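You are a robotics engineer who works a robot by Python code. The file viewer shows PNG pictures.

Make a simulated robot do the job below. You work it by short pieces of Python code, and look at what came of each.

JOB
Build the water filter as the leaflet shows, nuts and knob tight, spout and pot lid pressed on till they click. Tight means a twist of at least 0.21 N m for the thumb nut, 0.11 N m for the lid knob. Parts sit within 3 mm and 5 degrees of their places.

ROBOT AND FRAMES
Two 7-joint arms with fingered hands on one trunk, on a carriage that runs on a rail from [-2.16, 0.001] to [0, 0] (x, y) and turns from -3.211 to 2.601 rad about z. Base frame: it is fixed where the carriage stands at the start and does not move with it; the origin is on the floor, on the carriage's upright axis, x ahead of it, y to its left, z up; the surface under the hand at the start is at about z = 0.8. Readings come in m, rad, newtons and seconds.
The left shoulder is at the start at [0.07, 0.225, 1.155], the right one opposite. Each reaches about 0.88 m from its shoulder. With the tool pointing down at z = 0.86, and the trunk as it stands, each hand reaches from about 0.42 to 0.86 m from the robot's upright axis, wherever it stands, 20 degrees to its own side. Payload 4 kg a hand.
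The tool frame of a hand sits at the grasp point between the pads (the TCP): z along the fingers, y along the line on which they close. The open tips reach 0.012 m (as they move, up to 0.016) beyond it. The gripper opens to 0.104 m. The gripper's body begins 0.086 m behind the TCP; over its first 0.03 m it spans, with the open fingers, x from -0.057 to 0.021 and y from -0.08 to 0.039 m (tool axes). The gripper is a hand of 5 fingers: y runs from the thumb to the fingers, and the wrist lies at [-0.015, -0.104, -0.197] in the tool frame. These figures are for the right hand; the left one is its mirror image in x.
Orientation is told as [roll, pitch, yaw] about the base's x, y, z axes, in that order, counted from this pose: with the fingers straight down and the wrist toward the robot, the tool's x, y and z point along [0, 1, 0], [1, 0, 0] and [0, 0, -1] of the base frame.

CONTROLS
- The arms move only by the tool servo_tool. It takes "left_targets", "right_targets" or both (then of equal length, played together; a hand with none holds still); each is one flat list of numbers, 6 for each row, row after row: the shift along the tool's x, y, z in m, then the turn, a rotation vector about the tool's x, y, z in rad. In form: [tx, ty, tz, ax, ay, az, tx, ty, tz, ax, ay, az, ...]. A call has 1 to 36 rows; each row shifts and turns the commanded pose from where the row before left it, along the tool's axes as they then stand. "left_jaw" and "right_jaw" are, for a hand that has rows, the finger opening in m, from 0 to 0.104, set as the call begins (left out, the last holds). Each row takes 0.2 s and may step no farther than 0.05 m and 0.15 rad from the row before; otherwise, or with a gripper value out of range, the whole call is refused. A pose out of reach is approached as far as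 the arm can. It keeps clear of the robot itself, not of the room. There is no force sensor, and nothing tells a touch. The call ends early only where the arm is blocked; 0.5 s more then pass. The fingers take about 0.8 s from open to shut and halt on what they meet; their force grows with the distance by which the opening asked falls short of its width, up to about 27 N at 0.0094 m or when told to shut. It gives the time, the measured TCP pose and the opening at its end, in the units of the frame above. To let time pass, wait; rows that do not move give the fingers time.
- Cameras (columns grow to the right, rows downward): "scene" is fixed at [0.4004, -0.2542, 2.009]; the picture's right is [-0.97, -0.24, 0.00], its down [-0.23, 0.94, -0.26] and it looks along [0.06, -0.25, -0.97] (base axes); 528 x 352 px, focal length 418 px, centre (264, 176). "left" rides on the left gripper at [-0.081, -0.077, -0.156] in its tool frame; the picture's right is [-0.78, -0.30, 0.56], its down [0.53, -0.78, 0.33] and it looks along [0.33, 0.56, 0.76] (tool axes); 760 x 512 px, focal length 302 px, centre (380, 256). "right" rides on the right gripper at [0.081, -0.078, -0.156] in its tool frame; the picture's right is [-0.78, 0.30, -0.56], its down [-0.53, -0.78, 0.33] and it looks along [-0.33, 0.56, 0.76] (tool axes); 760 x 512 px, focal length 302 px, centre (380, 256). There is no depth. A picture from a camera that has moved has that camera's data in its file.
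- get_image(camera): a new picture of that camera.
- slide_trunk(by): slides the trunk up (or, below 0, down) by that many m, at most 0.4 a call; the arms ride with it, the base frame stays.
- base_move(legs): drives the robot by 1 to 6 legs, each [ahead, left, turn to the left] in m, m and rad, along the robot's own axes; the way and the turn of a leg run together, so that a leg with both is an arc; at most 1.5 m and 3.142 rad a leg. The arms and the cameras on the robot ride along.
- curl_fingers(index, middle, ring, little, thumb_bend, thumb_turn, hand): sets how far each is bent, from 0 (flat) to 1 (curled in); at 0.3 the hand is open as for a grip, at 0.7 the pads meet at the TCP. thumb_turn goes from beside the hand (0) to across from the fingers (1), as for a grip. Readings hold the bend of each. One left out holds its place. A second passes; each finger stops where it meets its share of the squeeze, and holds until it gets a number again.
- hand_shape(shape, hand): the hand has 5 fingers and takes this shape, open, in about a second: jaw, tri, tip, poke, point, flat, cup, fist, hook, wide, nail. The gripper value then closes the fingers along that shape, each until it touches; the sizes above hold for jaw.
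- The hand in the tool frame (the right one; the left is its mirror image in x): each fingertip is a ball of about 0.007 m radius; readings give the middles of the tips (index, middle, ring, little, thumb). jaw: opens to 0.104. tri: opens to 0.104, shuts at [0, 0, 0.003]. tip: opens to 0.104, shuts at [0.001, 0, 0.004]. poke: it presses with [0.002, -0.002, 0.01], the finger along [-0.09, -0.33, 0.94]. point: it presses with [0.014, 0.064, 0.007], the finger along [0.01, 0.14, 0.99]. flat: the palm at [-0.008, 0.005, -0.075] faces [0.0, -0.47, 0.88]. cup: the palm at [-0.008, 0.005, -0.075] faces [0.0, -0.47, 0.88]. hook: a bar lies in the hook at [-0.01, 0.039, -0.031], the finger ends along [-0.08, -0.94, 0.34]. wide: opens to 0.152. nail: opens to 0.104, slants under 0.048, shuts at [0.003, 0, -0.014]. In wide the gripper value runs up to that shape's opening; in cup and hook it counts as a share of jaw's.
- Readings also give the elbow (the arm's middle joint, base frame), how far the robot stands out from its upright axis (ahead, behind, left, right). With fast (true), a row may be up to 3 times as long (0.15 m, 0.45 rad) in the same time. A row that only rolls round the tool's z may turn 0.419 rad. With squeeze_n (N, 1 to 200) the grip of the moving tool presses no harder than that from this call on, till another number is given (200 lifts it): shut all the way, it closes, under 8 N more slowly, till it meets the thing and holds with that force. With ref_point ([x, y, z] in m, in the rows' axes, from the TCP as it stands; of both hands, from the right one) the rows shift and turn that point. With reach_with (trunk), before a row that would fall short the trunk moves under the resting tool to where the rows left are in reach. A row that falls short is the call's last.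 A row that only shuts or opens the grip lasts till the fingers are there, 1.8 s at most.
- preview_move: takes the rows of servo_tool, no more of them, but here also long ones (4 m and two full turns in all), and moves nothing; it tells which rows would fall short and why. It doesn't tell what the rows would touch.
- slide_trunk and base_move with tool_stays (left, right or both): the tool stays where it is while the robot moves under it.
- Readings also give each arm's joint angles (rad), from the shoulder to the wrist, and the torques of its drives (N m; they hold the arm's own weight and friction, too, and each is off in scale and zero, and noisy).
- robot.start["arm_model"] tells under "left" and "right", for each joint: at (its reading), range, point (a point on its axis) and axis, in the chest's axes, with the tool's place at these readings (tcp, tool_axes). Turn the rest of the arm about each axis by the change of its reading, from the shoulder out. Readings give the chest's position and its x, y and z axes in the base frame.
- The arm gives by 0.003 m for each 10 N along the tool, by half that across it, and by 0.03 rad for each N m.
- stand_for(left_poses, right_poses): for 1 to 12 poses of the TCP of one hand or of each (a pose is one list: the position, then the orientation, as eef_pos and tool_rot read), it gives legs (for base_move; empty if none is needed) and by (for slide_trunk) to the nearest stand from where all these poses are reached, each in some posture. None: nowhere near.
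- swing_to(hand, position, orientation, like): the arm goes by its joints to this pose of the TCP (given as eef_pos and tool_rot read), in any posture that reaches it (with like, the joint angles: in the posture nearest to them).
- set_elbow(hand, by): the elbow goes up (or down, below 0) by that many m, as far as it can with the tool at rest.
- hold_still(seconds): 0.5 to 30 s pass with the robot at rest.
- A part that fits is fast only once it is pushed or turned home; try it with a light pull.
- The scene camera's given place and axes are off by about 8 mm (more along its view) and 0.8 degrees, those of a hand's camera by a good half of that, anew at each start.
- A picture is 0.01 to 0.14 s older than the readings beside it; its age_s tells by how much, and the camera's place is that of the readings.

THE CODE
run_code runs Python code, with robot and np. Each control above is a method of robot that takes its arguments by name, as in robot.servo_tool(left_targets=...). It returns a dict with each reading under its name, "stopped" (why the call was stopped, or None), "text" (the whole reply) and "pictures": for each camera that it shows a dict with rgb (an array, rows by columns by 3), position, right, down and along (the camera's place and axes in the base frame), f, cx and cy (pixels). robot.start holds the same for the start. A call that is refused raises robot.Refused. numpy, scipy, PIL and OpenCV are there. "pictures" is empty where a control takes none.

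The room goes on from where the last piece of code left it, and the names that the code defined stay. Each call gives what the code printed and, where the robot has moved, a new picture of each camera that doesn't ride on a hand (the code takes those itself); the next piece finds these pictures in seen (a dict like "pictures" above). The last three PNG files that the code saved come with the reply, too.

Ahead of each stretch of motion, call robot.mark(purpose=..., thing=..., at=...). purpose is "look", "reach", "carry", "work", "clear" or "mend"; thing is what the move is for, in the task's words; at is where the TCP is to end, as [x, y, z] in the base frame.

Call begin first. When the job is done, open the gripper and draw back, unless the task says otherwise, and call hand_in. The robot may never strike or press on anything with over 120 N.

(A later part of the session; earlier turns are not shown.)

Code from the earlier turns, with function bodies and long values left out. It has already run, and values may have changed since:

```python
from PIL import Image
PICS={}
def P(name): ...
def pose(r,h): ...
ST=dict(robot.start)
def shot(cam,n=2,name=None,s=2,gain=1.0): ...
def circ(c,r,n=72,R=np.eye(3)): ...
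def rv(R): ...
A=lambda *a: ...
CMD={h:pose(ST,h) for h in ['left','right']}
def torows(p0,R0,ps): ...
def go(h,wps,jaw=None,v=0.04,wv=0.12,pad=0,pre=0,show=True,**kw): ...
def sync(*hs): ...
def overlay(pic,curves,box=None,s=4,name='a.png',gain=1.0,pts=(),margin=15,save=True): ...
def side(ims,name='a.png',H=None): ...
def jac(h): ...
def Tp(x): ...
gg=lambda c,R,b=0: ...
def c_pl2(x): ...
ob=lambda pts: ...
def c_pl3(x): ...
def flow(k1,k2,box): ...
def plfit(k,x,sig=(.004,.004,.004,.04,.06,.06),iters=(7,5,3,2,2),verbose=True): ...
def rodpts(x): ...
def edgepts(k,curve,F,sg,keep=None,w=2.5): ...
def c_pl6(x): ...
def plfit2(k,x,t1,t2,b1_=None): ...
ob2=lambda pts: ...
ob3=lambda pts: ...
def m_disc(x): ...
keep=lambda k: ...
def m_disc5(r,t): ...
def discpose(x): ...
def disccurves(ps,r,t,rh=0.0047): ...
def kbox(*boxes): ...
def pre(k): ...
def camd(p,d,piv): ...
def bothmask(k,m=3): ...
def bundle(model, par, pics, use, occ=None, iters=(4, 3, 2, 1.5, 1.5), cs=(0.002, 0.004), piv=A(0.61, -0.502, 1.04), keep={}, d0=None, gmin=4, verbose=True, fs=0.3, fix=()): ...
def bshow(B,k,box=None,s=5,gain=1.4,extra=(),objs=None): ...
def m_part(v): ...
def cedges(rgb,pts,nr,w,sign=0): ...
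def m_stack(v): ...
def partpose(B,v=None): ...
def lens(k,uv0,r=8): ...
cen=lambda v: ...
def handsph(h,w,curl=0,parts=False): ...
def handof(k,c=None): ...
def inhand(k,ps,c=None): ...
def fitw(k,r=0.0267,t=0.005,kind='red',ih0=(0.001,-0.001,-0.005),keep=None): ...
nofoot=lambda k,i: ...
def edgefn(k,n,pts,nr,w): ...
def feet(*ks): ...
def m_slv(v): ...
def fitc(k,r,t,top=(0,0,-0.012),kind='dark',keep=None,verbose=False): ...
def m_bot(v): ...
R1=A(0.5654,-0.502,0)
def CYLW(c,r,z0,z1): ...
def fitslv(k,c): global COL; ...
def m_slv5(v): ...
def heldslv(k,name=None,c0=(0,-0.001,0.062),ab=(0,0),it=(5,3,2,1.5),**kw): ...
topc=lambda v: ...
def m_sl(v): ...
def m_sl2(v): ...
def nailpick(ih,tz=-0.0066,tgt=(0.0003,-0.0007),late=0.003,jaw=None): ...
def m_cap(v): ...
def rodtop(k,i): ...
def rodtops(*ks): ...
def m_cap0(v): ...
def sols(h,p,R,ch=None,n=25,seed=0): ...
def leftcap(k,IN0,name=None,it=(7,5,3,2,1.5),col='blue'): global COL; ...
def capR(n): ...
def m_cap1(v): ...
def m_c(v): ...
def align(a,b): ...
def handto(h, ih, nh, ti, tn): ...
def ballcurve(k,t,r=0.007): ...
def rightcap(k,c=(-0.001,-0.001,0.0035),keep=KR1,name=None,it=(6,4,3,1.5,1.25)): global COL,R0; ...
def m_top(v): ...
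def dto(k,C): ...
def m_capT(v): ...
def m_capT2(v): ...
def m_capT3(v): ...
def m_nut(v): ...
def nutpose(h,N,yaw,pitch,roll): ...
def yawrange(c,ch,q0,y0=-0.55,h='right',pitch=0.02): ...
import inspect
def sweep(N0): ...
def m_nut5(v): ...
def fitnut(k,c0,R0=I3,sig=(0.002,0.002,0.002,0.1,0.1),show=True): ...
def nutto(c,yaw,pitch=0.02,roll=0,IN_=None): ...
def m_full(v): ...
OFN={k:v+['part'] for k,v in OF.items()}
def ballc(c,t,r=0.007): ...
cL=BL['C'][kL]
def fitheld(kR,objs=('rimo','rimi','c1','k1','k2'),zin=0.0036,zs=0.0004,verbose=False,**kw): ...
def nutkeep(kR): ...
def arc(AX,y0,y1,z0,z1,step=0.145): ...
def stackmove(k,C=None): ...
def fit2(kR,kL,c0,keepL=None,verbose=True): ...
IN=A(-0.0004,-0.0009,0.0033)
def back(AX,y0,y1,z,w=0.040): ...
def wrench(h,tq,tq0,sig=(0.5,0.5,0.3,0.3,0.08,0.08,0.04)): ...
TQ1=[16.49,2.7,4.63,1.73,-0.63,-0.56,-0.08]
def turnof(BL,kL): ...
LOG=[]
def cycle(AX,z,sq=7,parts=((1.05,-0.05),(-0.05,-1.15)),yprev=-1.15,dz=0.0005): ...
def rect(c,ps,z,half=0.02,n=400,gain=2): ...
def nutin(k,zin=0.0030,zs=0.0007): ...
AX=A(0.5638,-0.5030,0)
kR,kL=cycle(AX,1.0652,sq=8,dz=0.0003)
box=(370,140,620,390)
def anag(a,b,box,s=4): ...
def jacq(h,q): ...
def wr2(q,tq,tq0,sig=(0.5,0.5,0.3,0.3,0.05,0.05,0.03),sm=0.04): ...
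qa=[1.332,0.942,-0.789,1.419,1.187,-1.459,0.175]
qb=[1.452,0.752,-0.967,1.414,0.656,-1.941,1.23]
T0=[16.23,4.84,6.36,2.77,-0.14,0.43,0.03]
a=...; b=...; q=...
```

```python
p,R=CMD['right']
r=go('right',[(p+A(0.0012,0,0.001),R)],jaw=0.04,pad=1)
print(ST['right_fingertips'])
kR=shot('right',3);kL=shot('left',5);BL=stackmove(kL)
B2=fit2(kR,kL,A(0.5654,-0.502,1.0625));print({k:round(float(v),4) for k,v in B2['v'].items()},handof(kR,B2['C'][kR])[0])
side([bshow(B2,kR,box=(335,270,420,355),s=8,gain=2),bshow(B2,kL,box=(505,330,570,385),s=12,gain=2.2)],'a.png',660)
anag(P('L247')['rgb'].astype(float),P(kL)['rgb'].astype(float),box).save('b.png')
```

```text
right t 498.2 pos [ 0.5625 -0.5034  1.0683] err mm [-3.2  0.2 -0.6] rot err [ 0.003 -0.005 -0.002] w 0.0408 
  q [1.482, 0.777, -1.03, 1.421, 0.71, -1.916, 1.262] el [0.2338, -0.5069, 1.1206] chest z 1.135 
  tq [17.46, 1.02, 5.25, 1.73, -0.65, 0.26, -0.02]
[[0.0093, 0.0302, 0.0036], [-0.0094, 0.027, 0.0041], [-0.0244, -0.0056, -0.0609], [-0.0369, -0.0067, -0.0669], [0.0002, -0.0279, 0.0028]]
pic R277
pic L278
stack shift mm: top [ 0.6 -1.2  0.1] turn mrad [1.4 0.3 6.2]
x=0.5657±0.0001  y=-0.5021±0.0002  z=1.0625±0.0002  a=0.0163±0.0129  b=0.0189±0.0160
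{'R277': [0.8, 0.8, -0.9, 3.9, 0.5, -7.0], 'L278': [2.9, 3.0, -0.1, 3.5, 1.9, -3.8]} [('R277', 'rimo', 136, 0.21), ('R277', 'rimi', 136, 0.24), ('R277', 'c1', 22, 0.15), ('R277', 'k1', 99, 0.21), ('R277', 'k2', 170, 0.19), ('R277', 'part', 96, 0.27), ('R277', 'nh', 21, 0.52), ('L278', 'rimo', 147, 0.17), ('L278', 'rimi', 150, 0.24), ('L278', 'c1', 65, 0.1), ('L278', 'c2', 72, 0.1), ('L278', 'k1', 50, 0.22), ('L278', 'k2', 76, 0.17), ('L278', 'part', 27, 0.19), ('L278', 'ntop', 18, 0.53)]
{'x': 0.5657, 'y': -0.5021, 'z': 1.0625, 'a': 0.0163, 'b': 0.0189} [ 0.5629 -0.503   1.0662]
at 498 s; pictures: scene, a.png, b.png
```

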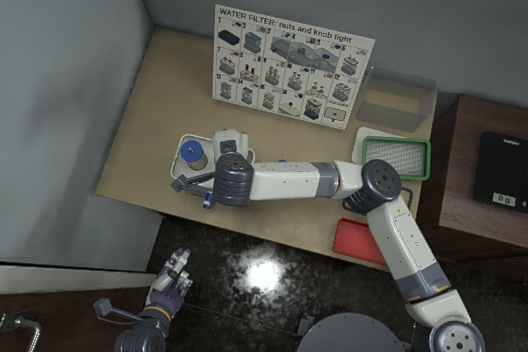

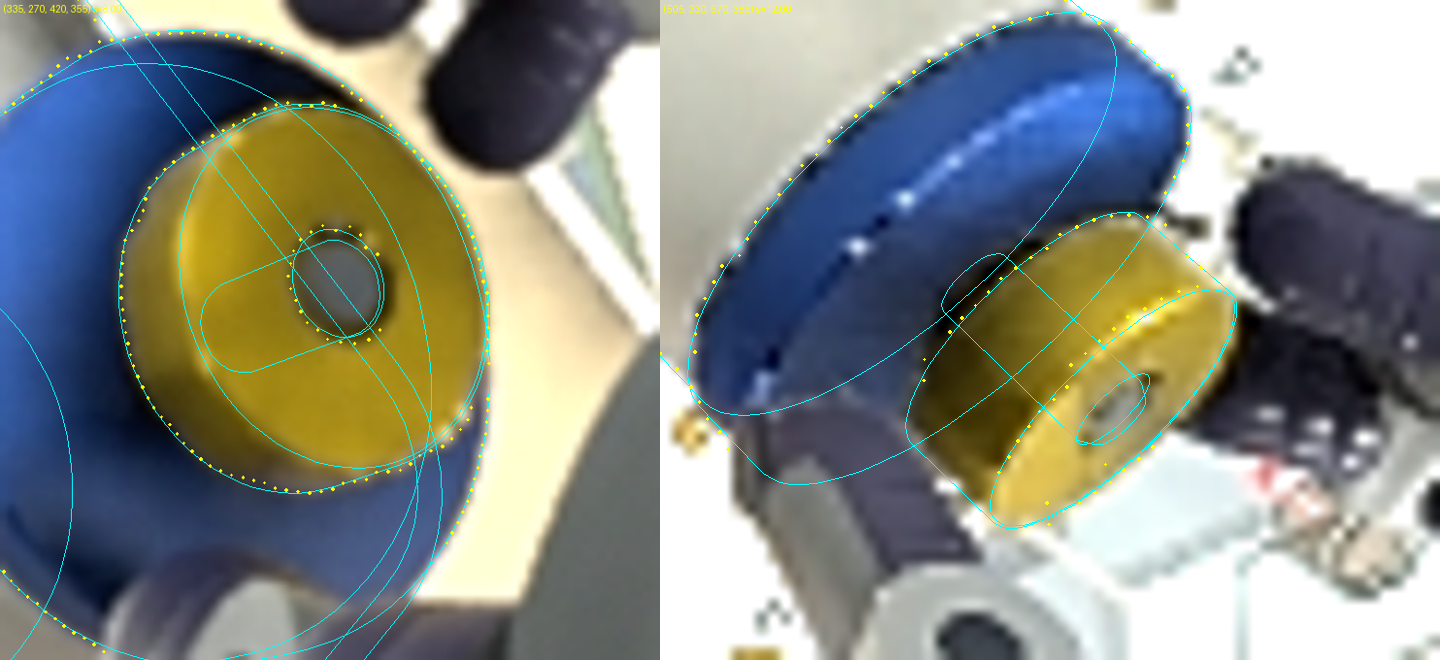

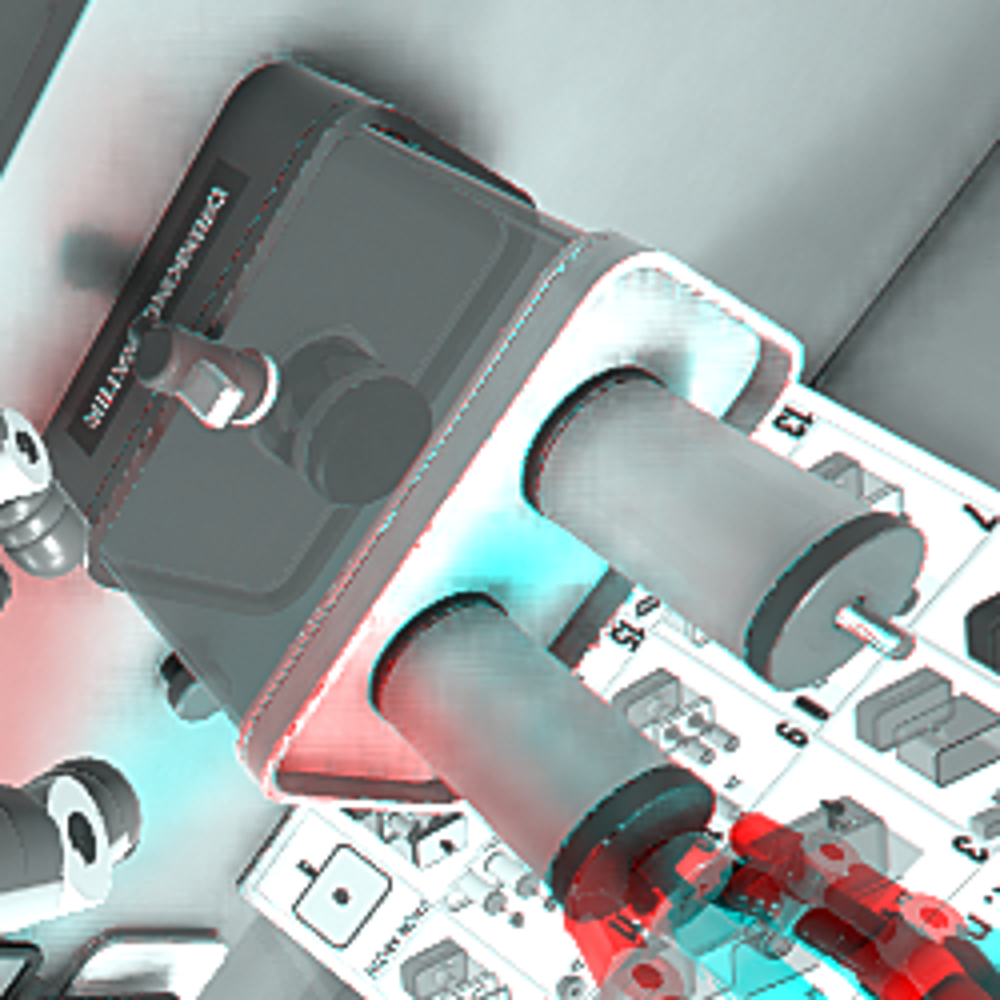

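```python
def cyc2(AX,z,sq=6,y0=1.05,y1=-1.15,yprev=-1.15,dz=0.0003,ym=-0.05):
    go('right',arc(AX,yprev,y0,z+0.0003,z+0.0003),jaw=0.04,pre=0 if ST['right_gripper_width']>0.035 else 2,pad=1,show=False)
    print('back',pose(ST,'right')[0],ST['right_joint torques'])
    go('right',[nutto(A(AX[0],AX[1],z),y0)],jaw=0.0,squeeze_n=sq,pad=1,show=False)
    out=[dict(ST)]
    for a,b in ((y0,ym),(ym,y1)):
        go('right',arc(AX,a,b,z,z-dz/2),show=False);z-=dz/2;out.append(dict(ST))
    kR=shot('right',1);kL=shot('left',2)
    for s in out:print(s['time_s'],s['right_eef_pos'] if 'right_eef_pos' in s else '',s['right_joint torques'],np.array(s['right_fingertips'])[[0,1,4]].tolist())
    print(wr2(qa,out[1]['right_joint torques'],T0)[0],wr2(qb,out[2]['right_joint torques'],TQ1)[0])
    BL=stackmove(kL)
    side([overlay(kR,[],box=(335,270,420,355),s=7,save=False,gain=2),overlay(kL,[],box=(505,330,570,385),s=12,save=False,gain=2.5)],'a.png',595)
    return kR,kL
AX=A(0.5635,-0.5028,0)
kR,kL=cyc2(AX,1.0655)
```

```text
back [ 0.5614 -0.5011  1.0672] [18.85, 0.86, 3.43, 3.84, 0.65, 0.36, 0.0]
pic R279
pic L280
503.4 [0.5614, -0.501, 1.0676] [17.79, 1.81, 3.24, 3.79, 0.54, 0.41, 0.0] [[0.0093, 0.015, 0.0044], [-0.0088, 0.0192, 0.0037], [-0.0004, -0.0199, 0.0024]]
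505.4 [0.5618, -0.5001, 1.0674] [14.36, 5.43, 5.82, 1.52, -0.55, -0.19, -0.08] [[0.0093, 0.015, 0.0044], [-0.0094, 0.0189, 0.0059], [0.0001, -0.0184, 0.0026]]
507.3 [0.5629, -0.501, 1.0672] [15.49, 2.66, 4.0, 1.44, -0.37, -0.97, -0.17] [[0.0095, 0.0136, 0.0035], [-0.0091, 0.0184, 0.0053], [0.0011, -0.0193, 0.0038]]
[-1.31 -2.09 -2.66  0.    0.   -0.01] [-1.57  0.26 -1.82 -0.    0.    0.02]
stack shift mm: top [-6.1 -2.3  3.4] turn mrad [  1.2 -27.6   7.1]
at 507 s; pictures: scene, a.png
```

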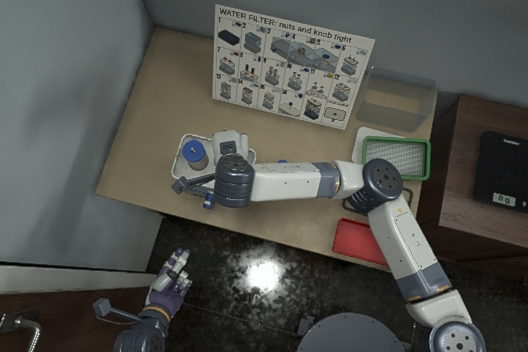

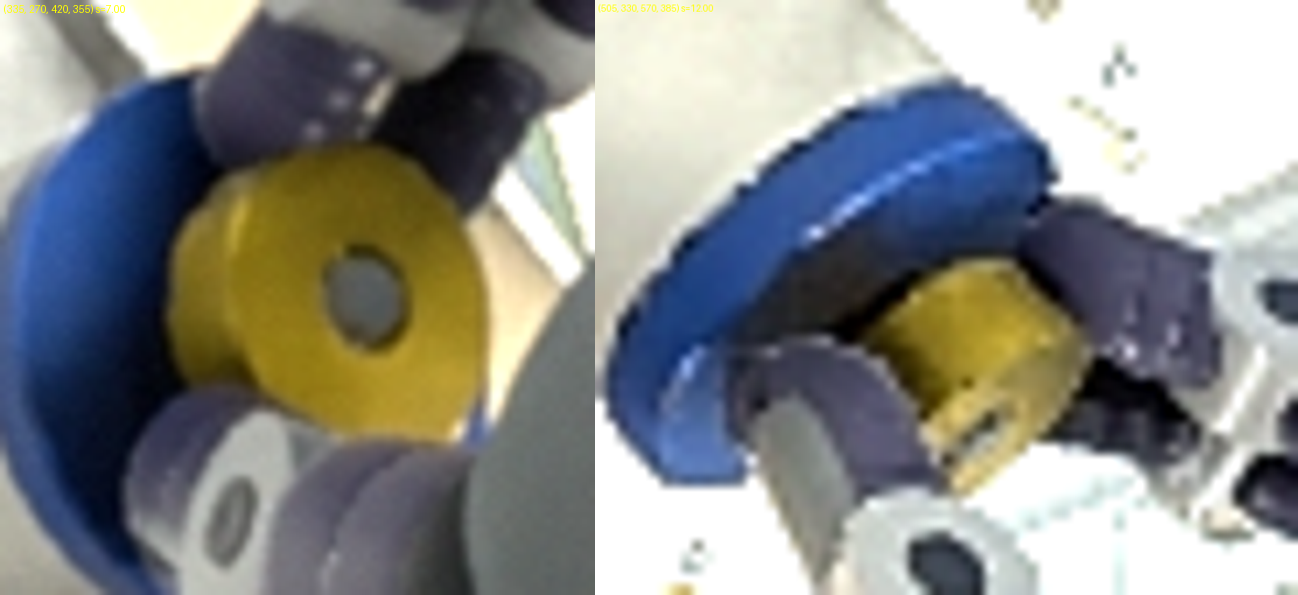

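```python
p,R=CMD['right']
r=go('right',[(p+A(0.003,-0.0008,0.001),R)],jaw=0.04,pad=1)
print(ST['right_fingertips'])
kR=shot('right',3);kL=shot('left',5);BL=stackmove(kL)
B2=fit2(kR,kL,A(0.5654,-0.502,1.0622));print({k:round(float(v),4) for k,v in B2['v'].items()},handof(kR,B2['C'][kR])[0])
bx=(505,330,570,385)
side([overlay('L278',[],box=bx,s=12,save=False,gain=2.5),overlay(kL,[],box=bx,s=12,save=False,gain=2.5)],'a.png',660)
side([overlay('R277',[],box=(335,270,420,355),s=8,save=False,gain=2),overlay(kR,[],box=(335,270,420,355),s=8,save=False,gain=2)],'b.png',680)
```

```text
right t 508.3 pos [ 0.5642 -0.5042  1.0686] err mm [-3.  -0.  -0.9] rot err [-0.004 -0.004  0.003] w 0.0406 
  q [1.473, 0.778, -1.031, 1.426, 0.703, -1.906, 1.264] el [0.2296, -0.505, 1.1227] chest z 1.141 
  tq [17.59, 1.08, 5.35, 1.83, -0.64, 0.26, -0.04]
[[0.0081, 0.029, 0.0044], [-0.0086, 0.0272, 0.0032], [-0.0246, -0.0073, -0.06], [-0.037, -0.0065, -0.0663], [0.0001, -0.0291, 0.0028]]
pic R281
pic L282
stack shift mm: top [ 0.4 -1.6  0. ] turn mrad [1.  0.9 6. ]
x=0.5656±0.0001  y=-0.5022±0.0002  z=1.0620±0.0002  a=0.0103±0.0143  b=0.0123±0.0174
{'R281': [1.7, 0.1, -0.4, 5.1, -0.9, -6.0], 'L282': [2.6, 2.7, -1.5, 2.8, 1.1, -3.6]} [('R281', 'rimo', 139, 0.2), ('R281', 'rimi', 136, 0.28), ('R281', 'c1', 22, 0.19), ('R281', 'k1', 96, 0.22), ('R281', 'k2', 167, 0.17), ('R281', 'part', 94, 0.28), ('R281', 'nh', 12, 0.68), ('L282', 'rimo', 148, 0.16), ('L282', 'rimi', 150, 0.22), ('L282', 'c1', 64, 0.12), ('L282', 'c2', 72, 0.11), ('L282', 'k1', 50, 0.27), ('L282', 'k2', 77, 0.19), ('L282', 'part', 29, 0.19), ('L282', 'ntop', 18, 0.38)]
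{'x': 0.5656, 'y': -0.5022, 'z': 1.062, 'a': 0.0103, 'b': 0.0123} [ 0.564  -0.5029  1.0673]
at 508 s; pictures: scene, a.png, b.png
```

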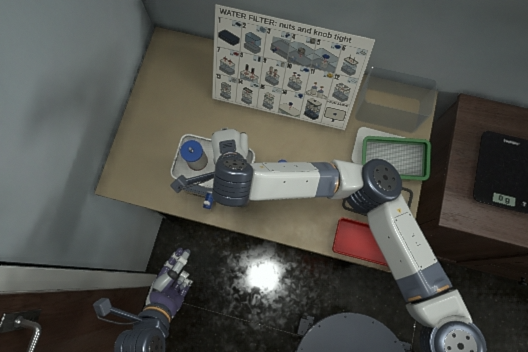

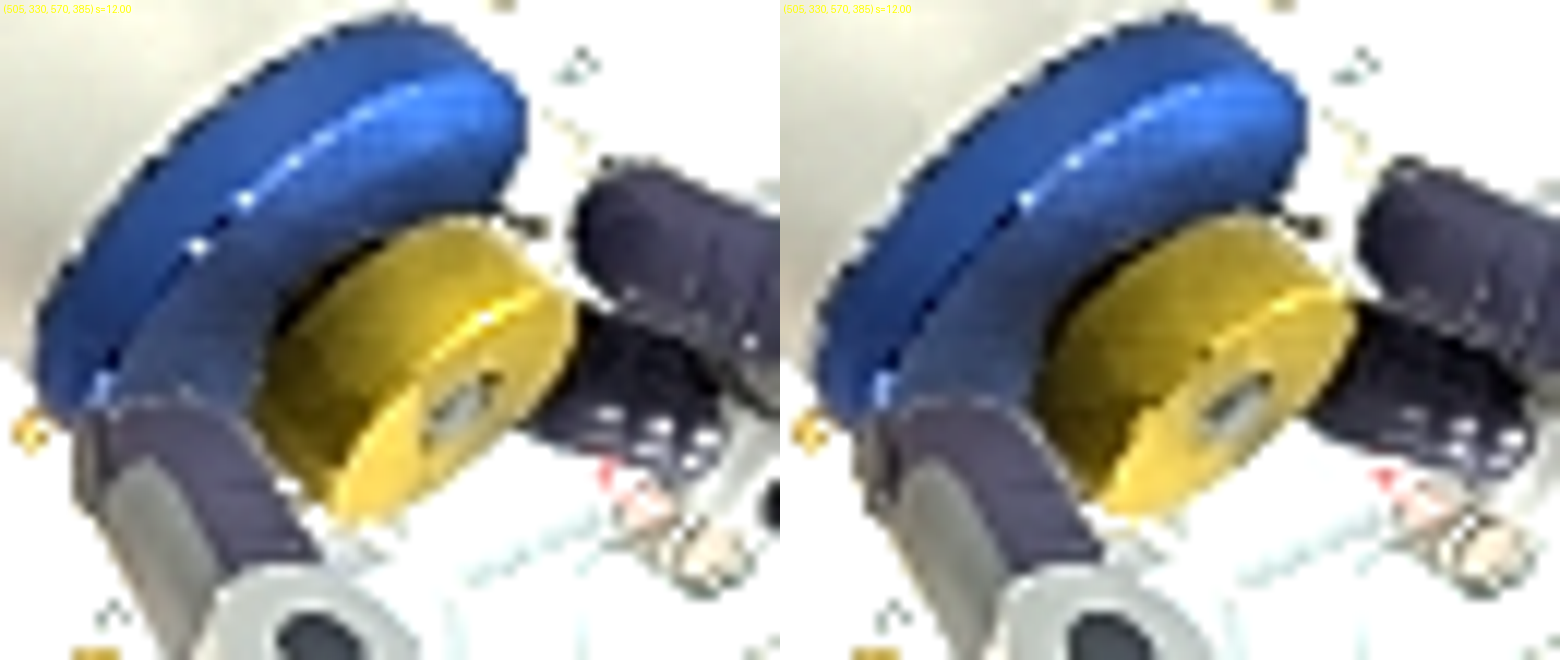

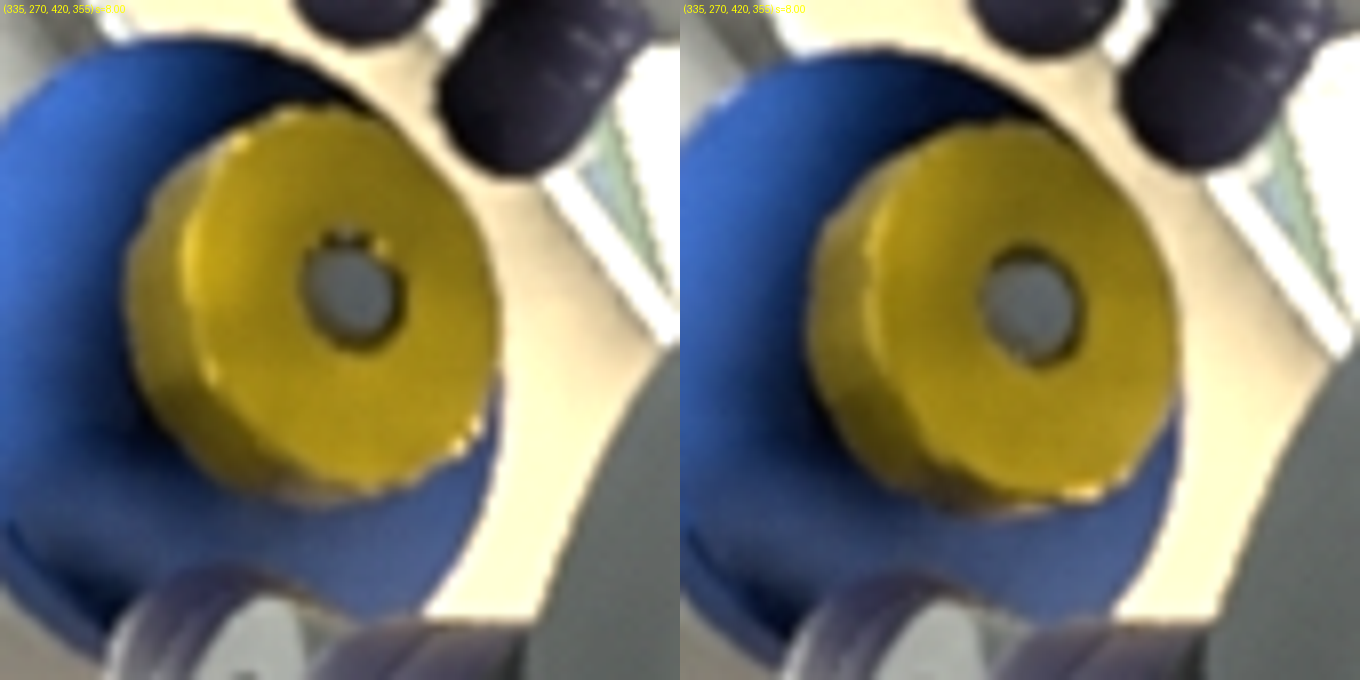

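```python
ROD=A(0.5648,-0.5035,0)   # rod 1 in the arm's reading frame
def nutread():
    p,R=pose(ST,'right');return p+R@IN
def cyc3(AX,ROD,zr,sq=6,y0=1.05,y1=-1.15,yprev=-1.15,dz=0.0004,ym=-0.05,gain=0.8):
    AX=AX.copy()
    go('right',arc(AX,yprev,y0,AX[2],AX[2]),jaw=0.04,pre=0 if ST['right_gripper_width']>0.035 else 2,pad=1,show=False)
    e=A(ROD[0],ROD[1],zr)-nutread();print('back err',(e*1000).round(1),ST['right_joint torques']);AX+=gain*np.clip(e,-0.003,0.003)
    go('right',[nutto(AX,y0)],jaw=0.0,squeeze_n=sq,pad=1,show=False)
    out=[dict(ST)];print('closed err',((A(ROD[0],ROD[1],zr)-nutread())*1000).round(1))
    for a,b in ((y0,ym),(ym,y1)):
        go('right',arc(AX,a,b,AX[2],AX[2]-dz/2),show=False);AX[2]-=dz/2;out.append(dict(ST))
        print('err',((A(ROD[0],ROD[1],zr)-nutread())*1000).round(1))
        if ST['right_joint torques'][6]>0.13:print('twist!');break
    kR=shot('right',1);kL=shot('left',2)
    for s in out:print(s['time_s'],s['right_joint torques'],np.array(s['right_fingertips'])[[0,1,4]].tolist())
    print(wr2(qa,out[1]['right_joint torques'],T0)[0],wr2(qb,out[-1]['right_joint torques'],TQ1)[0])
    BL=stackmove(kL)
    side([overlay(kR,[],box=(335,270,420,355),s=7,save=False,gain=2),overlay(kL,[],box=(505,330,570,385),s=12,save=False,gain=2.5)],'a.png',595)
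    return kR,kL,AX
kR,kL,AX=cyc3(A(0.5672,-0.5038,1.0658),ROD,1.0640);print(AX)
```

```text
back err [ 1.5 -2.5 -0.8] [18.97, 1.24, 3.02, 3.92, 0.6, 0.37, 0.02]
closed err [ 2.7  1.9 -0.8]
err [-0.   1.7  0.4]
err [-0.4  0.   0.6]
pic R283
pic L284
512.8 [18.5, 1.75, 3.11, 3.78, 0.38, 0.36, 0.04] [[0.0091, 0.0183, 0.0049], [-0.0083, 0.0193, 0.0054], [0.0, -0.0193, 0.0026]]
514.8 [16.82, 4.66, 6.41, 1.66, -0.69, 0.61, -0.02] [[0.009, 0.0166, 0.0036], [-0.0091, 0.0193, 0.0034], [0.0011, -0.0191, 0.0042]]
516.8 [17.49, 3.39, 5.75, 1.44, -1.17, -0.53, -0.09] [[0.009, 0.0166, 0.0036], [-0.0092, 0.0186, 0.0042], [0.0001, -0.0195, 0.0027]]
[ 1.54 -2.21 -0.22 -0.    0.01 -0.01] [-0.21 -1.7   2.51  0.    0.    0.02]
stack shift mm: top [-1.1 -3.3  0.8] turn mrad [6.4 0.  5.4]
[ 0.5684 -0.5058  1.0648]
at 517 s; pictures: scene, a.png
```

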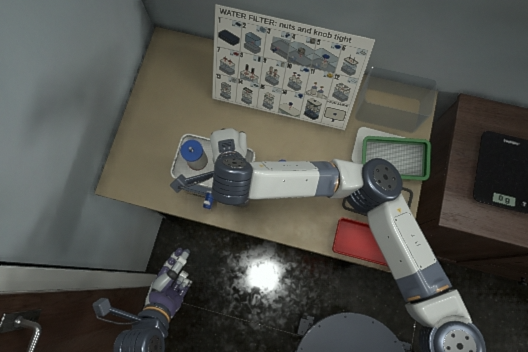

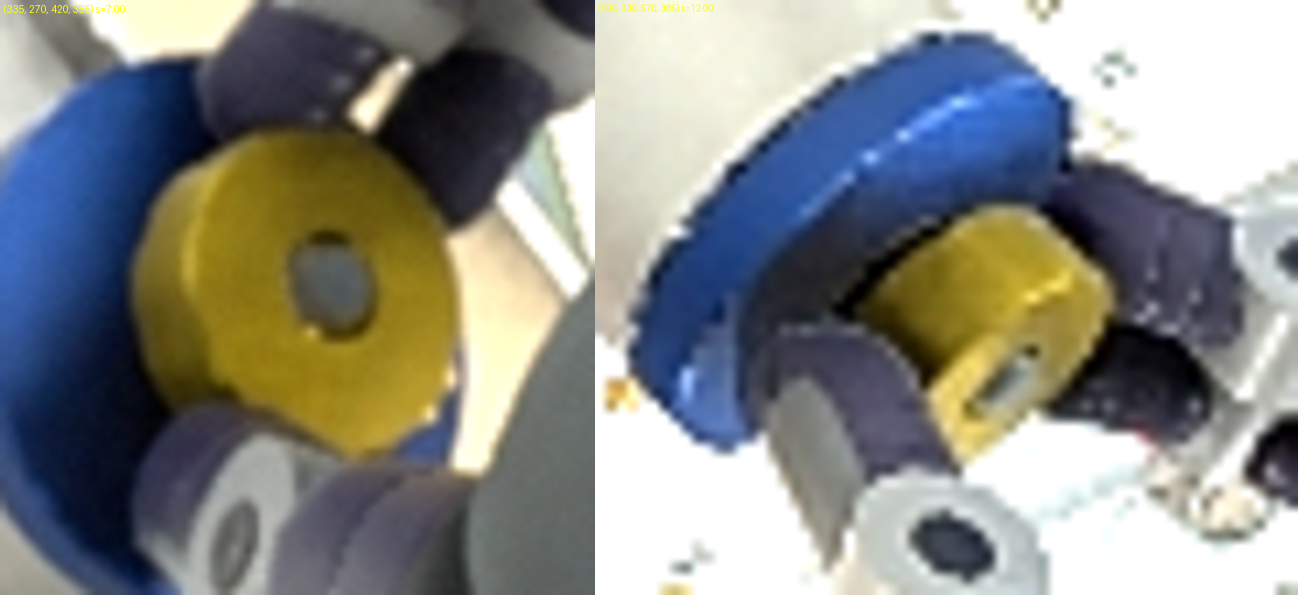

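```python
kR,kL,AX=cyc3(A(0.5688,-0.5040,1.0646),ROD,1.0636,gain=0.3);print(AX)
B2=fit2(kR,kL,A(0.5654,-0.502,1.0615),verbose=False);print({k:round(float(v),4) for k,v in B2['v'].items()},handof(kR,B2['C'][kR])[0])
```

```text
back err [1.7 0.1 0.1] [18.81, 0.86, 3.43, 4.06, 0.61, 0.48, 0.07]
closed err [ 1.3 -0.4  0. ]
err [ 0.3 -0.  -0.2]
err [-1.   0.3  1. ]
pic R285
pic L286
523.1 [18.21, 1.34, 3.42, 3.47, 0.58, 0.33, -0.02] [[0.0083, 0.0168, 0.0046], [-0.0095, 0.0181, 0.003], [0.0005, -0.0218, 0.0025]]
525.2 [14.67, 3.77, 5.8, 2.08, -0.19, 0.38, 0.0] [[0.0083, 0.0168, 0.0046], [-0.0095, 0.0181, 0.003], [-0.0003, -0.0196, 0.0026]]
527.2 [17.12, 1.84, 4.92, 1.55, -0.48, -0.65, -0.12] [[0.0096, 0.0183, 0.0035], [-0.0087, 0.0169, 0.0039], [-0.0003, -0.0196, 0.0026]]
[ 1.27 -0.18 -2.5   0.    0.    0.02] [-0.74  0.96  0.7   0.01  0.01  0.02]
stack shift mm: top [-0.7 -1.8  0.6] turn mrad [ 1.2 -0.4  6.3]
[ 0.5693 -0.504   1.0642]
{'x': 0.5656, 'y': -0.5025, 'z': 1.0611, 'a': 0.0121, 'b': -0.0032} [ 0.5655 -0.5027  1.0656]
at 527 s; pictures: scene, a.png
```

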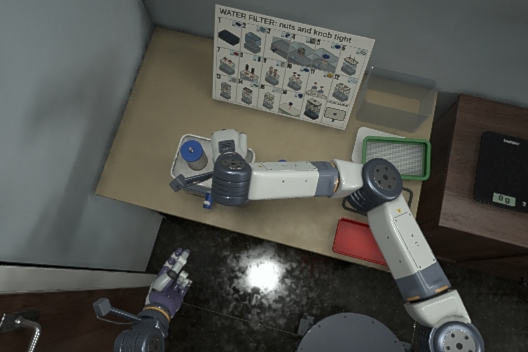

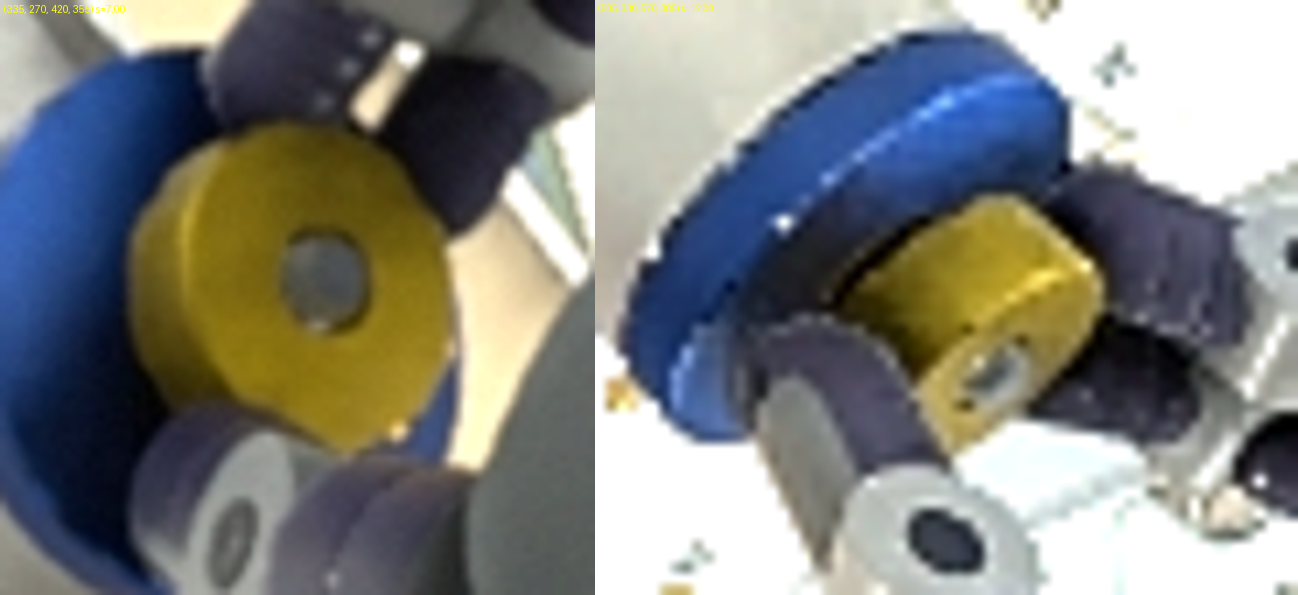

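```python
kR,kL,AX=cyc3(A(0.5694,-0.5040,1.0642),ROD,1.0632,gain=0.3,ym=-0.3);print(AX)
B2=fit2(kR,kL,A(0.5654,-0.502,1.0608),verbose=False);print({k:round(float(v),4) for k,v in B2['v'].items()},handof(kR,B2['C'][kR])[0])
```

```text
back err [ 1.4  0.7 -1.3] [18.77, 1.11, 3.13, 3.94, 0.62, 0.38, 0.03]
closed err [ 1.   0.  -0.2]
err [ 0.8 -1.6  0.7]
err [ 2.4 -0.1 -0.5]
pic R287
pic L288
533.5 [17.94, 1.69, 3.32, 3.6, 0.54, 0.39, -0.01] [[0.0096, 0.0146, 0.0033], [-0.0077, 0.0171, 0.0037], [0.0008, -0.0221, 0.0024]]
535.9 [15.54, 3.36, 5.53, 1.46, -0.5, -0.32, -0.14] [[0.0088, 0.0137, 0.0044], [-0.0085, 0.0163, 0.0033], [0.0007, -0.0208, 0.0017]]
537.7 [15.97, 2.03, 5.2, 1.97, -0.27, -0.8, -0.1] [[0.0091, 0.0135, 0.0035], [-0.0085, 0.0163, 0.0033], [0.0001, -0.0213, 0.0031]]
[-1.72 -1.82 -2.74 -0.02  0.02  0.05] [-1.38  1.86  0.18  0.01 -0.   -0.03]
stack shift mm: top [-3.9 -1.8  2.3] turn mrad [  1.  -16.2   1.2]
[ 0.5698 -0.5038  1.0634]
{'x': 0.5689, 'y': -0.4992, 'z': 1.062, 'a': -0.0004, 'b': -0.0268} [ 0.5692 -0.5026  1.0647]
at 538 s; pictures: scene, a.png
```

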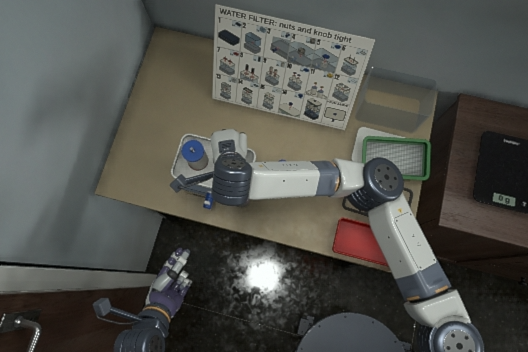

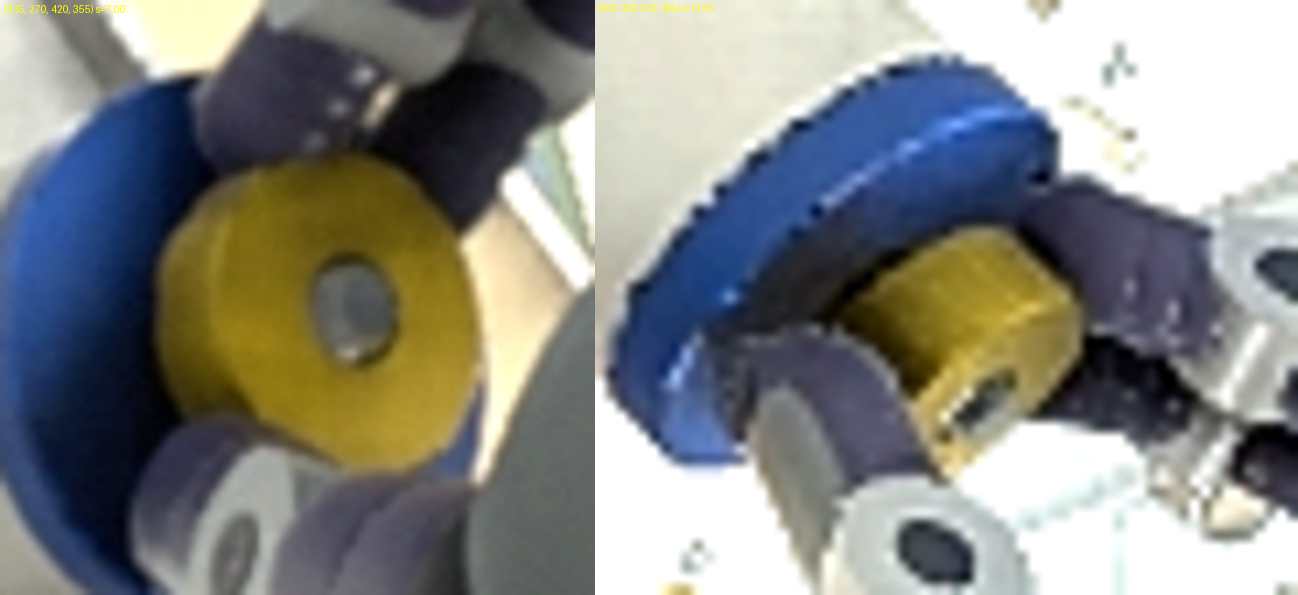

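```python
p,R=CMD['right']
r=go('right',[(p+A(0.0028,-0.0003,0.001),R)],jaw=0.04,pad=1)
print(ST['right_fingertips'])
kR=shot('right',3);kL=shot('left',5);BL=stackmove(kL)
B2=fit2(kR,kL,A(0.5654,-0.502,1.0608));print({k:round(float(v),4) for k,v in B2['v'].items()},handof(kR,B2['C'][kR])[0])
bx=(505,330,570,385)
side([overlay('L282',[],box=bx,s=12,save=False,gain=3),overlay(kL,[],box=bx,s=12,save=False,gain=3),bshow(B2,kL,box=bx,s=12,gain=3,extra=[circ(R1+A(0,0,1.0516),0.009)])],'a.png',540)
side([overlay('R281',[],box=(335,270,420,355),s=8,save=False,gain=2),overlay(kR,[],box=(335,270,420,355),s=8,save=False,gain=2)],'b.png',680)
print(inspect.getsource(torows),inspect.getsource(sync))
```

```text
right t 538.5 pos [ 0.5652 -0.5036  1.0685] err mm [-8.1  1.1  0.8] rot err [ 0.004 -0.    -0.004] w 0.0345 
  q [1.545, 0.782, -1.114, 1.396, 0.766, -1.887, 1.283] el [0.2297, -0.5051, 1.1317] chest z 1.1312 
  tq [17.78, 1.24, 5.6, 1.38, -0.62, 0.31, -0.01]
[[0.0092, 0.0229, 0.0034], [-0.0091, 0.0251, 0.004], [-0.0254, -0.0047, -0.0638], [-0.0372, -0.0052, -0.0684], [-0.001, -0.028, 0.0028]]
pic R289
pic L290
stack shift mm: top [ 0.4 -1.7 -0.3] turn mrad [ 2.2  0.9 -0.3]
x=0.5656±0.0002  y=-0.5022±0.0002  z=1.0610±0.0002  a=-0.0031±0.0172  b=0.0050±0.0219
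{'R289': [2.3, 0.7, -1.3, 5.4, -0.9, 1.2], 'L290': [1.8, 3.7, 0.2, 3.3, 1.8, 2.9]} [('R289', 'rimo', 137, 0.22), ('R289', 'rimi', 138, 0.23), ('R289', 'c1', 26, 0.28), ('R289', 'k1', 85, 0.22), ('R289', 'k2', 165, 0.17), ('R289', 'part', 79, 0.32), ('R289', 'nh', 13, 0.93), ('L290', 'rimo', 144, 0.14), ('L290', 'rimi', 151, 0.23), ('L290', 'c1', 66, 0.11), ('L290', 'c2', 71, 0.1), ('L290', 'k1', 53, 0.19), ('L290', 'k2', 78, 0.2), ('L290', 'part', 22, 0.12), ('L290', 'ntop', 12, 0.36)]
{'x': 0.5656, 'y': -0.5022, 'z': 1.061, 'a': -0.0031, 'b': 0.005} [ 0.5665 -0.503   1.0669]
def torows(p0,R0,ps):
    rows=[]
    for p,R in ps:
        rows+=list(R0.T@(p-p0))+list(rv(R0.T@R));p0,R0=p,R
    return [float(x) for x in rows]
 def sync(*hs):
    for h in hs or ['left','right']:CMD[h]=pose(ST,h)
at 538 s; pictures: scene, a.png, b.png
```

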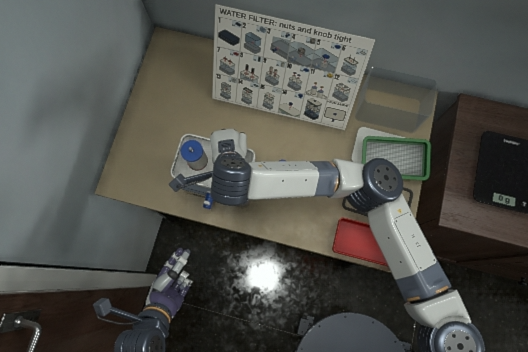

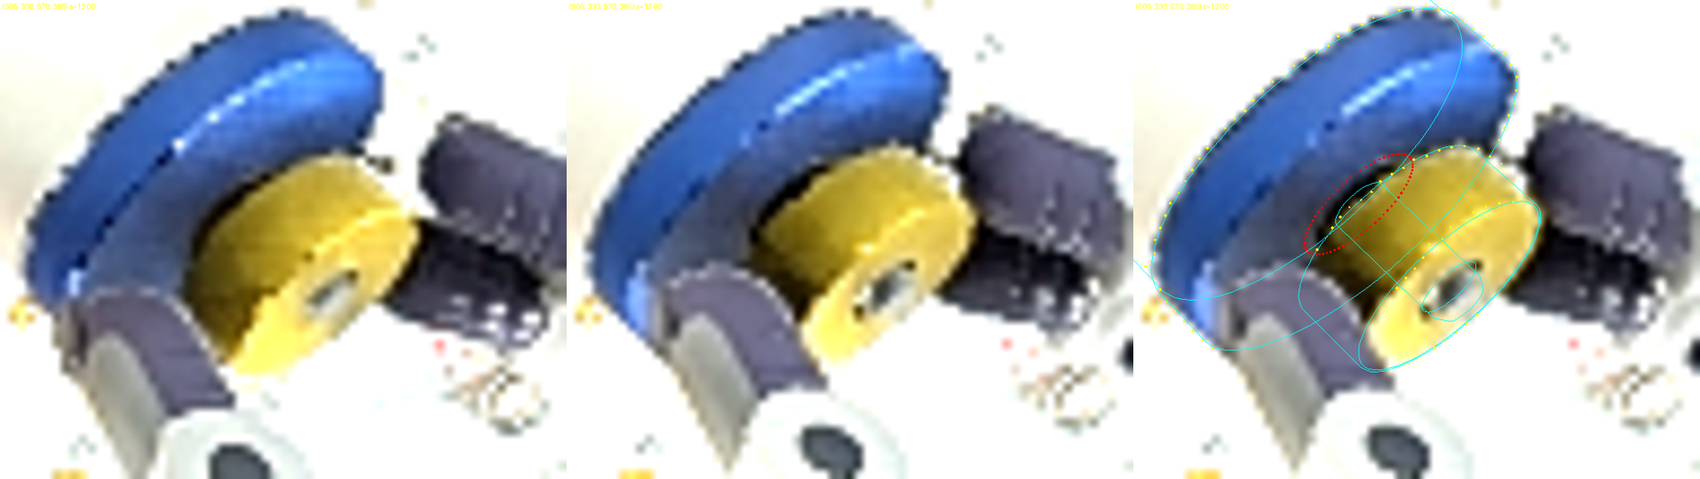

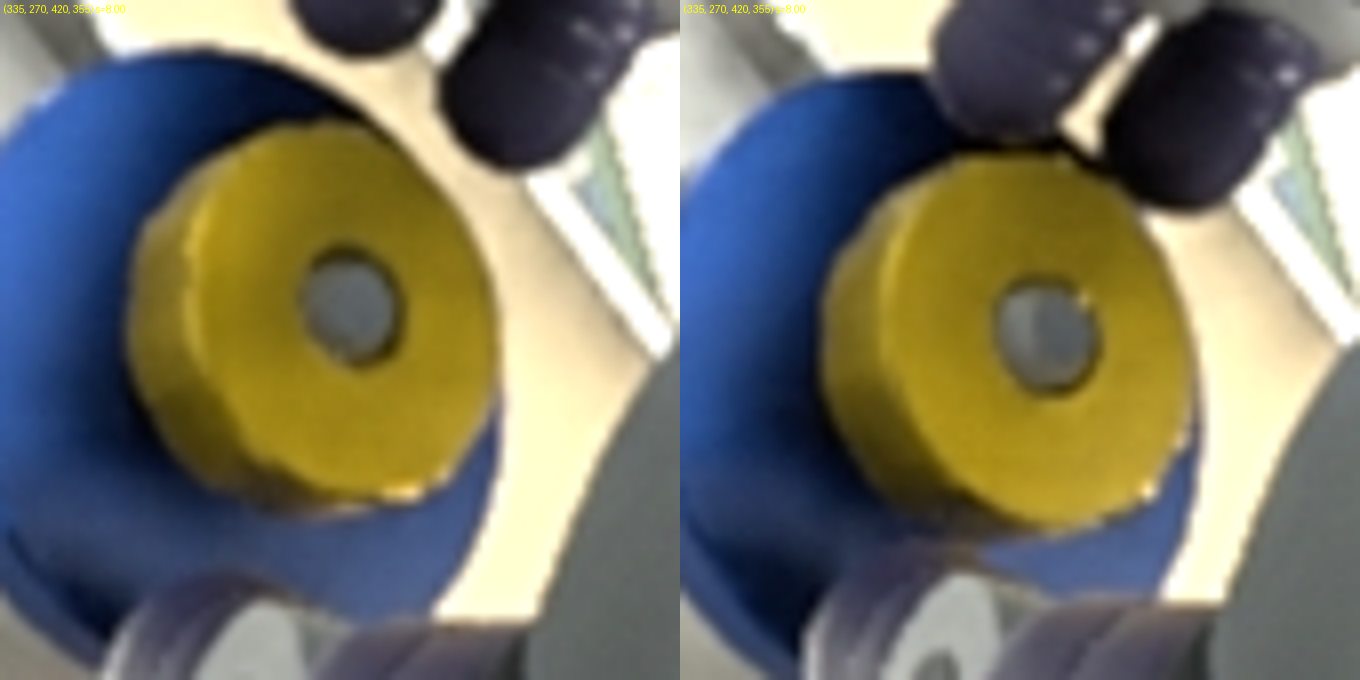

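```python
CMD['right']=(CMD['right'][0]+A(-0.008,0.0005,0),CMD['right'][1])
AX=A(0.5648,-0.5036,1.0645)
go('right',arc(AX,-1.15,1.0,AX[2],AX[2]),jaw=0.04,pad=1)
def nutoff(zc=1.061,rod=None,n=2):
    rod=R1 if rod is None else rod
    kR=shot('right',n)
    B=bundle(m_full,dict(x=(rod[0],0.0002),y=(rod[1],0.0002),z=(zc,0.0002),a=(0,0.003),b=(0,0.003)),[kR],{kR:['rimo','rimi','c1','c2','k1','k2','part']},OFN,verbose=False)
    hp,hR=handof(kR,B['C'][kR]);v=hR.T@(partpose(B)[0]-hp);print('hand true',hp.round(4),'read',pose(ST,'right')[0],'nut in hand',(v*1000).round(1))
    return v,hR,B,kR
v,hR,B,kR=nutoff()
side([bshow(B,kR,box=(320,260,440,370),s=7,gain=2)],'a.png',700)
```

```text
right t 542.2 pos [ 0.564  -0.5029  1.0671] err mm [-0.9 -0.2 -0.7] rot err [0.001 0.    0.   ] w 0.0406 
  q [1.58, 0.73, -0.916, 0.726, 1.702, -1.752, -1.105] el [0.2429, -0.4957, 1.1399] chest z 1.125 
  tq [17.92, 0.69, 3.95, 3.69, 0.77, 0.39, 0.0]
pic R291
hand true [ 0.5665 -0.5006  1.0669] read [ 0.564  -0.5029  1.0671] nut in hand [-0.2 -2.2  5.7]
at 542 s; pictures: scene, a.png
```

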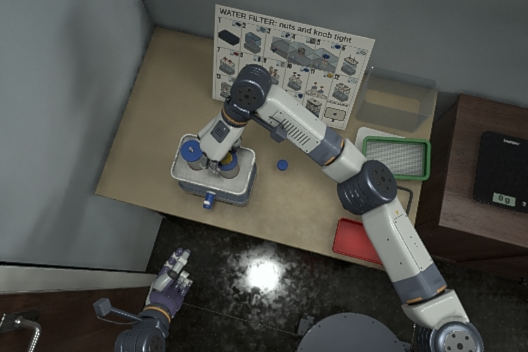

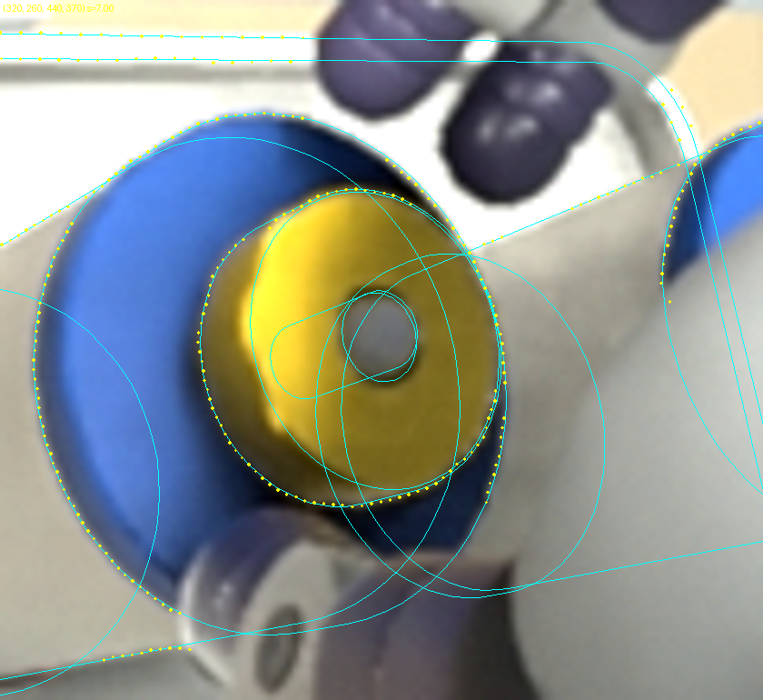

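```python
robot.mark(purpose='work',thing='thumb nut (tighten)',at=[0.565,-0.502,1.066])
AX=AX+hR@(v-A(0.0003,-0.001,0.0046))
go('right',[nutto(AX,1.0)],jaw=0.0,squeeze_n=18,pad=1,show=False)
S0=dict(ST);print(S0['right_joint torques'],S0['right_gripper_width'],np.array(S0['right_fingertips'])[[0,1,4]].tolist())
k0=shot('right',1);ims=[overlay(k0,[],box=(335,270,420,355),s=6,save=False,gain=2)]
YAW=1.0
def tstep(dy,dz=0):
    global YAW
    go('right',arc(AX,YAW,YAW-dy,AX[2],AX[2]-dz,step=0.09),show=False);YAW-=dy;AX[2]-=dz
    kR=shot('right',1);kL=shot('left',1)
    print('yaw',round(YAW,2),ST['time_s'],ST['right_joint torques'],ST['right_gripper_width'],np.array(ST['right_fingertips'])[[0,1,4]].tolist(),'rot err',rv(pose(ST,'right')[1]@CMD['right'][1].T).round(3))
    return kR,kL
kR,kL=tstep(0.25,0.002);ims.append(overlay(kR,[],box=(335,270,420,355),s=6,save=False,gain=2))
BL=stackmove(kL);print(wr2(ST['right_joint angles'],ST['right_joint torques'],S0['right_joint torques']))
side(ims,'a.png',510)
```

```text
[18.5, 0.3, 3.54, 3.22, 0.54, 0.31, 0.04] 0.0237 [[0.0096, 0.0182, 0.0042], [-0.0083, 0.0178, 0.0053], [-0.0001, -0.0218, 0.0036]]
pic R292
pic R293
pic L294
yaw 0.75 544.1 [16.34, 1.16, 3.78, 2.64, 0.44, 0.74, 0.02] 0.0202 [[0.0098, 0.0165, 0.0045], [-0.009, 0.016, 0.0038], [-0.0025, -0.0184, 0.0031]] rot err [0.    0.003 0.003]
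stack shift mm: top [ 0.4 -2.  -0.2] turn mrad [0.9 0.5 0.2]
(array([ 2.16, -0.23, -1.26,  0.03, -0.01, -0.03]), array([0.36, 0.37, 0.62, 0.04, 0.04, 0.04]))
at 544 s; pictures: scene, a.png
```

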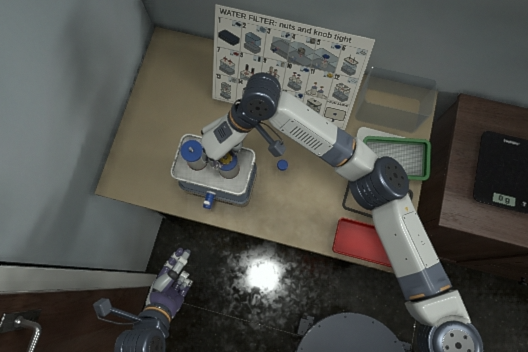

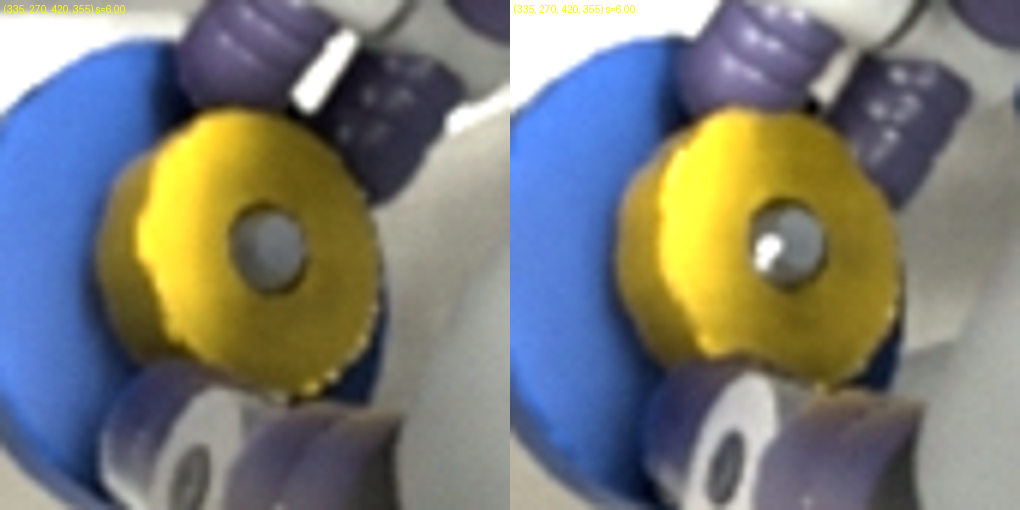

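```python
def tight_steps(n,dy=0.25,dz=0.0005,lim=0.3):
    ims=[]
    for i in range(n):
        kR,kL=tstep(dy,dz);ims.append(overlay(kR,[],box=(335,270,420,355),s=5,save=False,gain=2))
        BL=stackmove(kL);c=BL['C'][kL];M=rv(np.c_[cL['right'],cL['down'],cL['along']]@np.c_[c['right'],c['down'],c['along']].T)
        w=wr2(ST['right_joint angles'],ST['right_joint torques'],S0['right_joint torques'])[0];print('   wrench',w)
        if ST['right_joint torques'][6]>lim or abs(M[2])>0.03 or np.hypot(M[0],M[1])>0.014:break
    side(ims,'a.png',425);return kR,kL
kR,kL=tight_steps(3)
```

```text
pic R295
pic L296
yaw 0.5 545.2 [14.6, 1.48, 4.01, 2.48, 0.03, 0.69, 0.17] 0.0193 [[0.0085, 0.0159, 0.0037], [-0.0082, 0.0157, 0.0029], [-0.0027, -0.0193, 0.0023]] rot err [ 0.    -0.002  0.006]
stack shift mm: top [ 0.5 -2.5 -0.3] turn mrad [ 1.1  0.6 -1.1]
   wrench [ 2.33 -1.13 -2.45  0.02 -0.01 -0.26]
pic R297
pic L298
yaw 0.25 546.3 [13.57, 1.92, 4.81, 2.33, 0.14, 0.83, 0.27] 0.0203 [[0.0085, 0.0159, 0.0037], [-0.0089, 0.0149, 0.003], [-0.001, -0.0192, 0.0011]] rot err [-0.003 -0.002  0.009]
stack shift mm: top [ 0.8 -2.1 -0.6] turn mrad [ 0.2  1.3 -3.8]
   wrench [ 3.14 -0.88 -1.81  0.04 -0.02 -0.32]
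pic R299
pic L300
yaw 0.0 547.3 [13.49, 2.39, 4.77, 1.4, -0.25, 0.73, 0.28] 0.0203 [[0.0088, 0.0163, 0.0034], [-0.0089, 0.0149, 0.003], [-0.0022, -0.0188, 0.002]] rot err [ 0.003 -0.008  0.011]
stack shift mm: top [ 1.1 -1.8 -0.5] turn mrad [  2.4   0.5 -11. ]
   wrench [ 3.73 -2.64 -2.24  0.05 -0.02 -0.36]
at 547 s; pictures: scene, a.png
```

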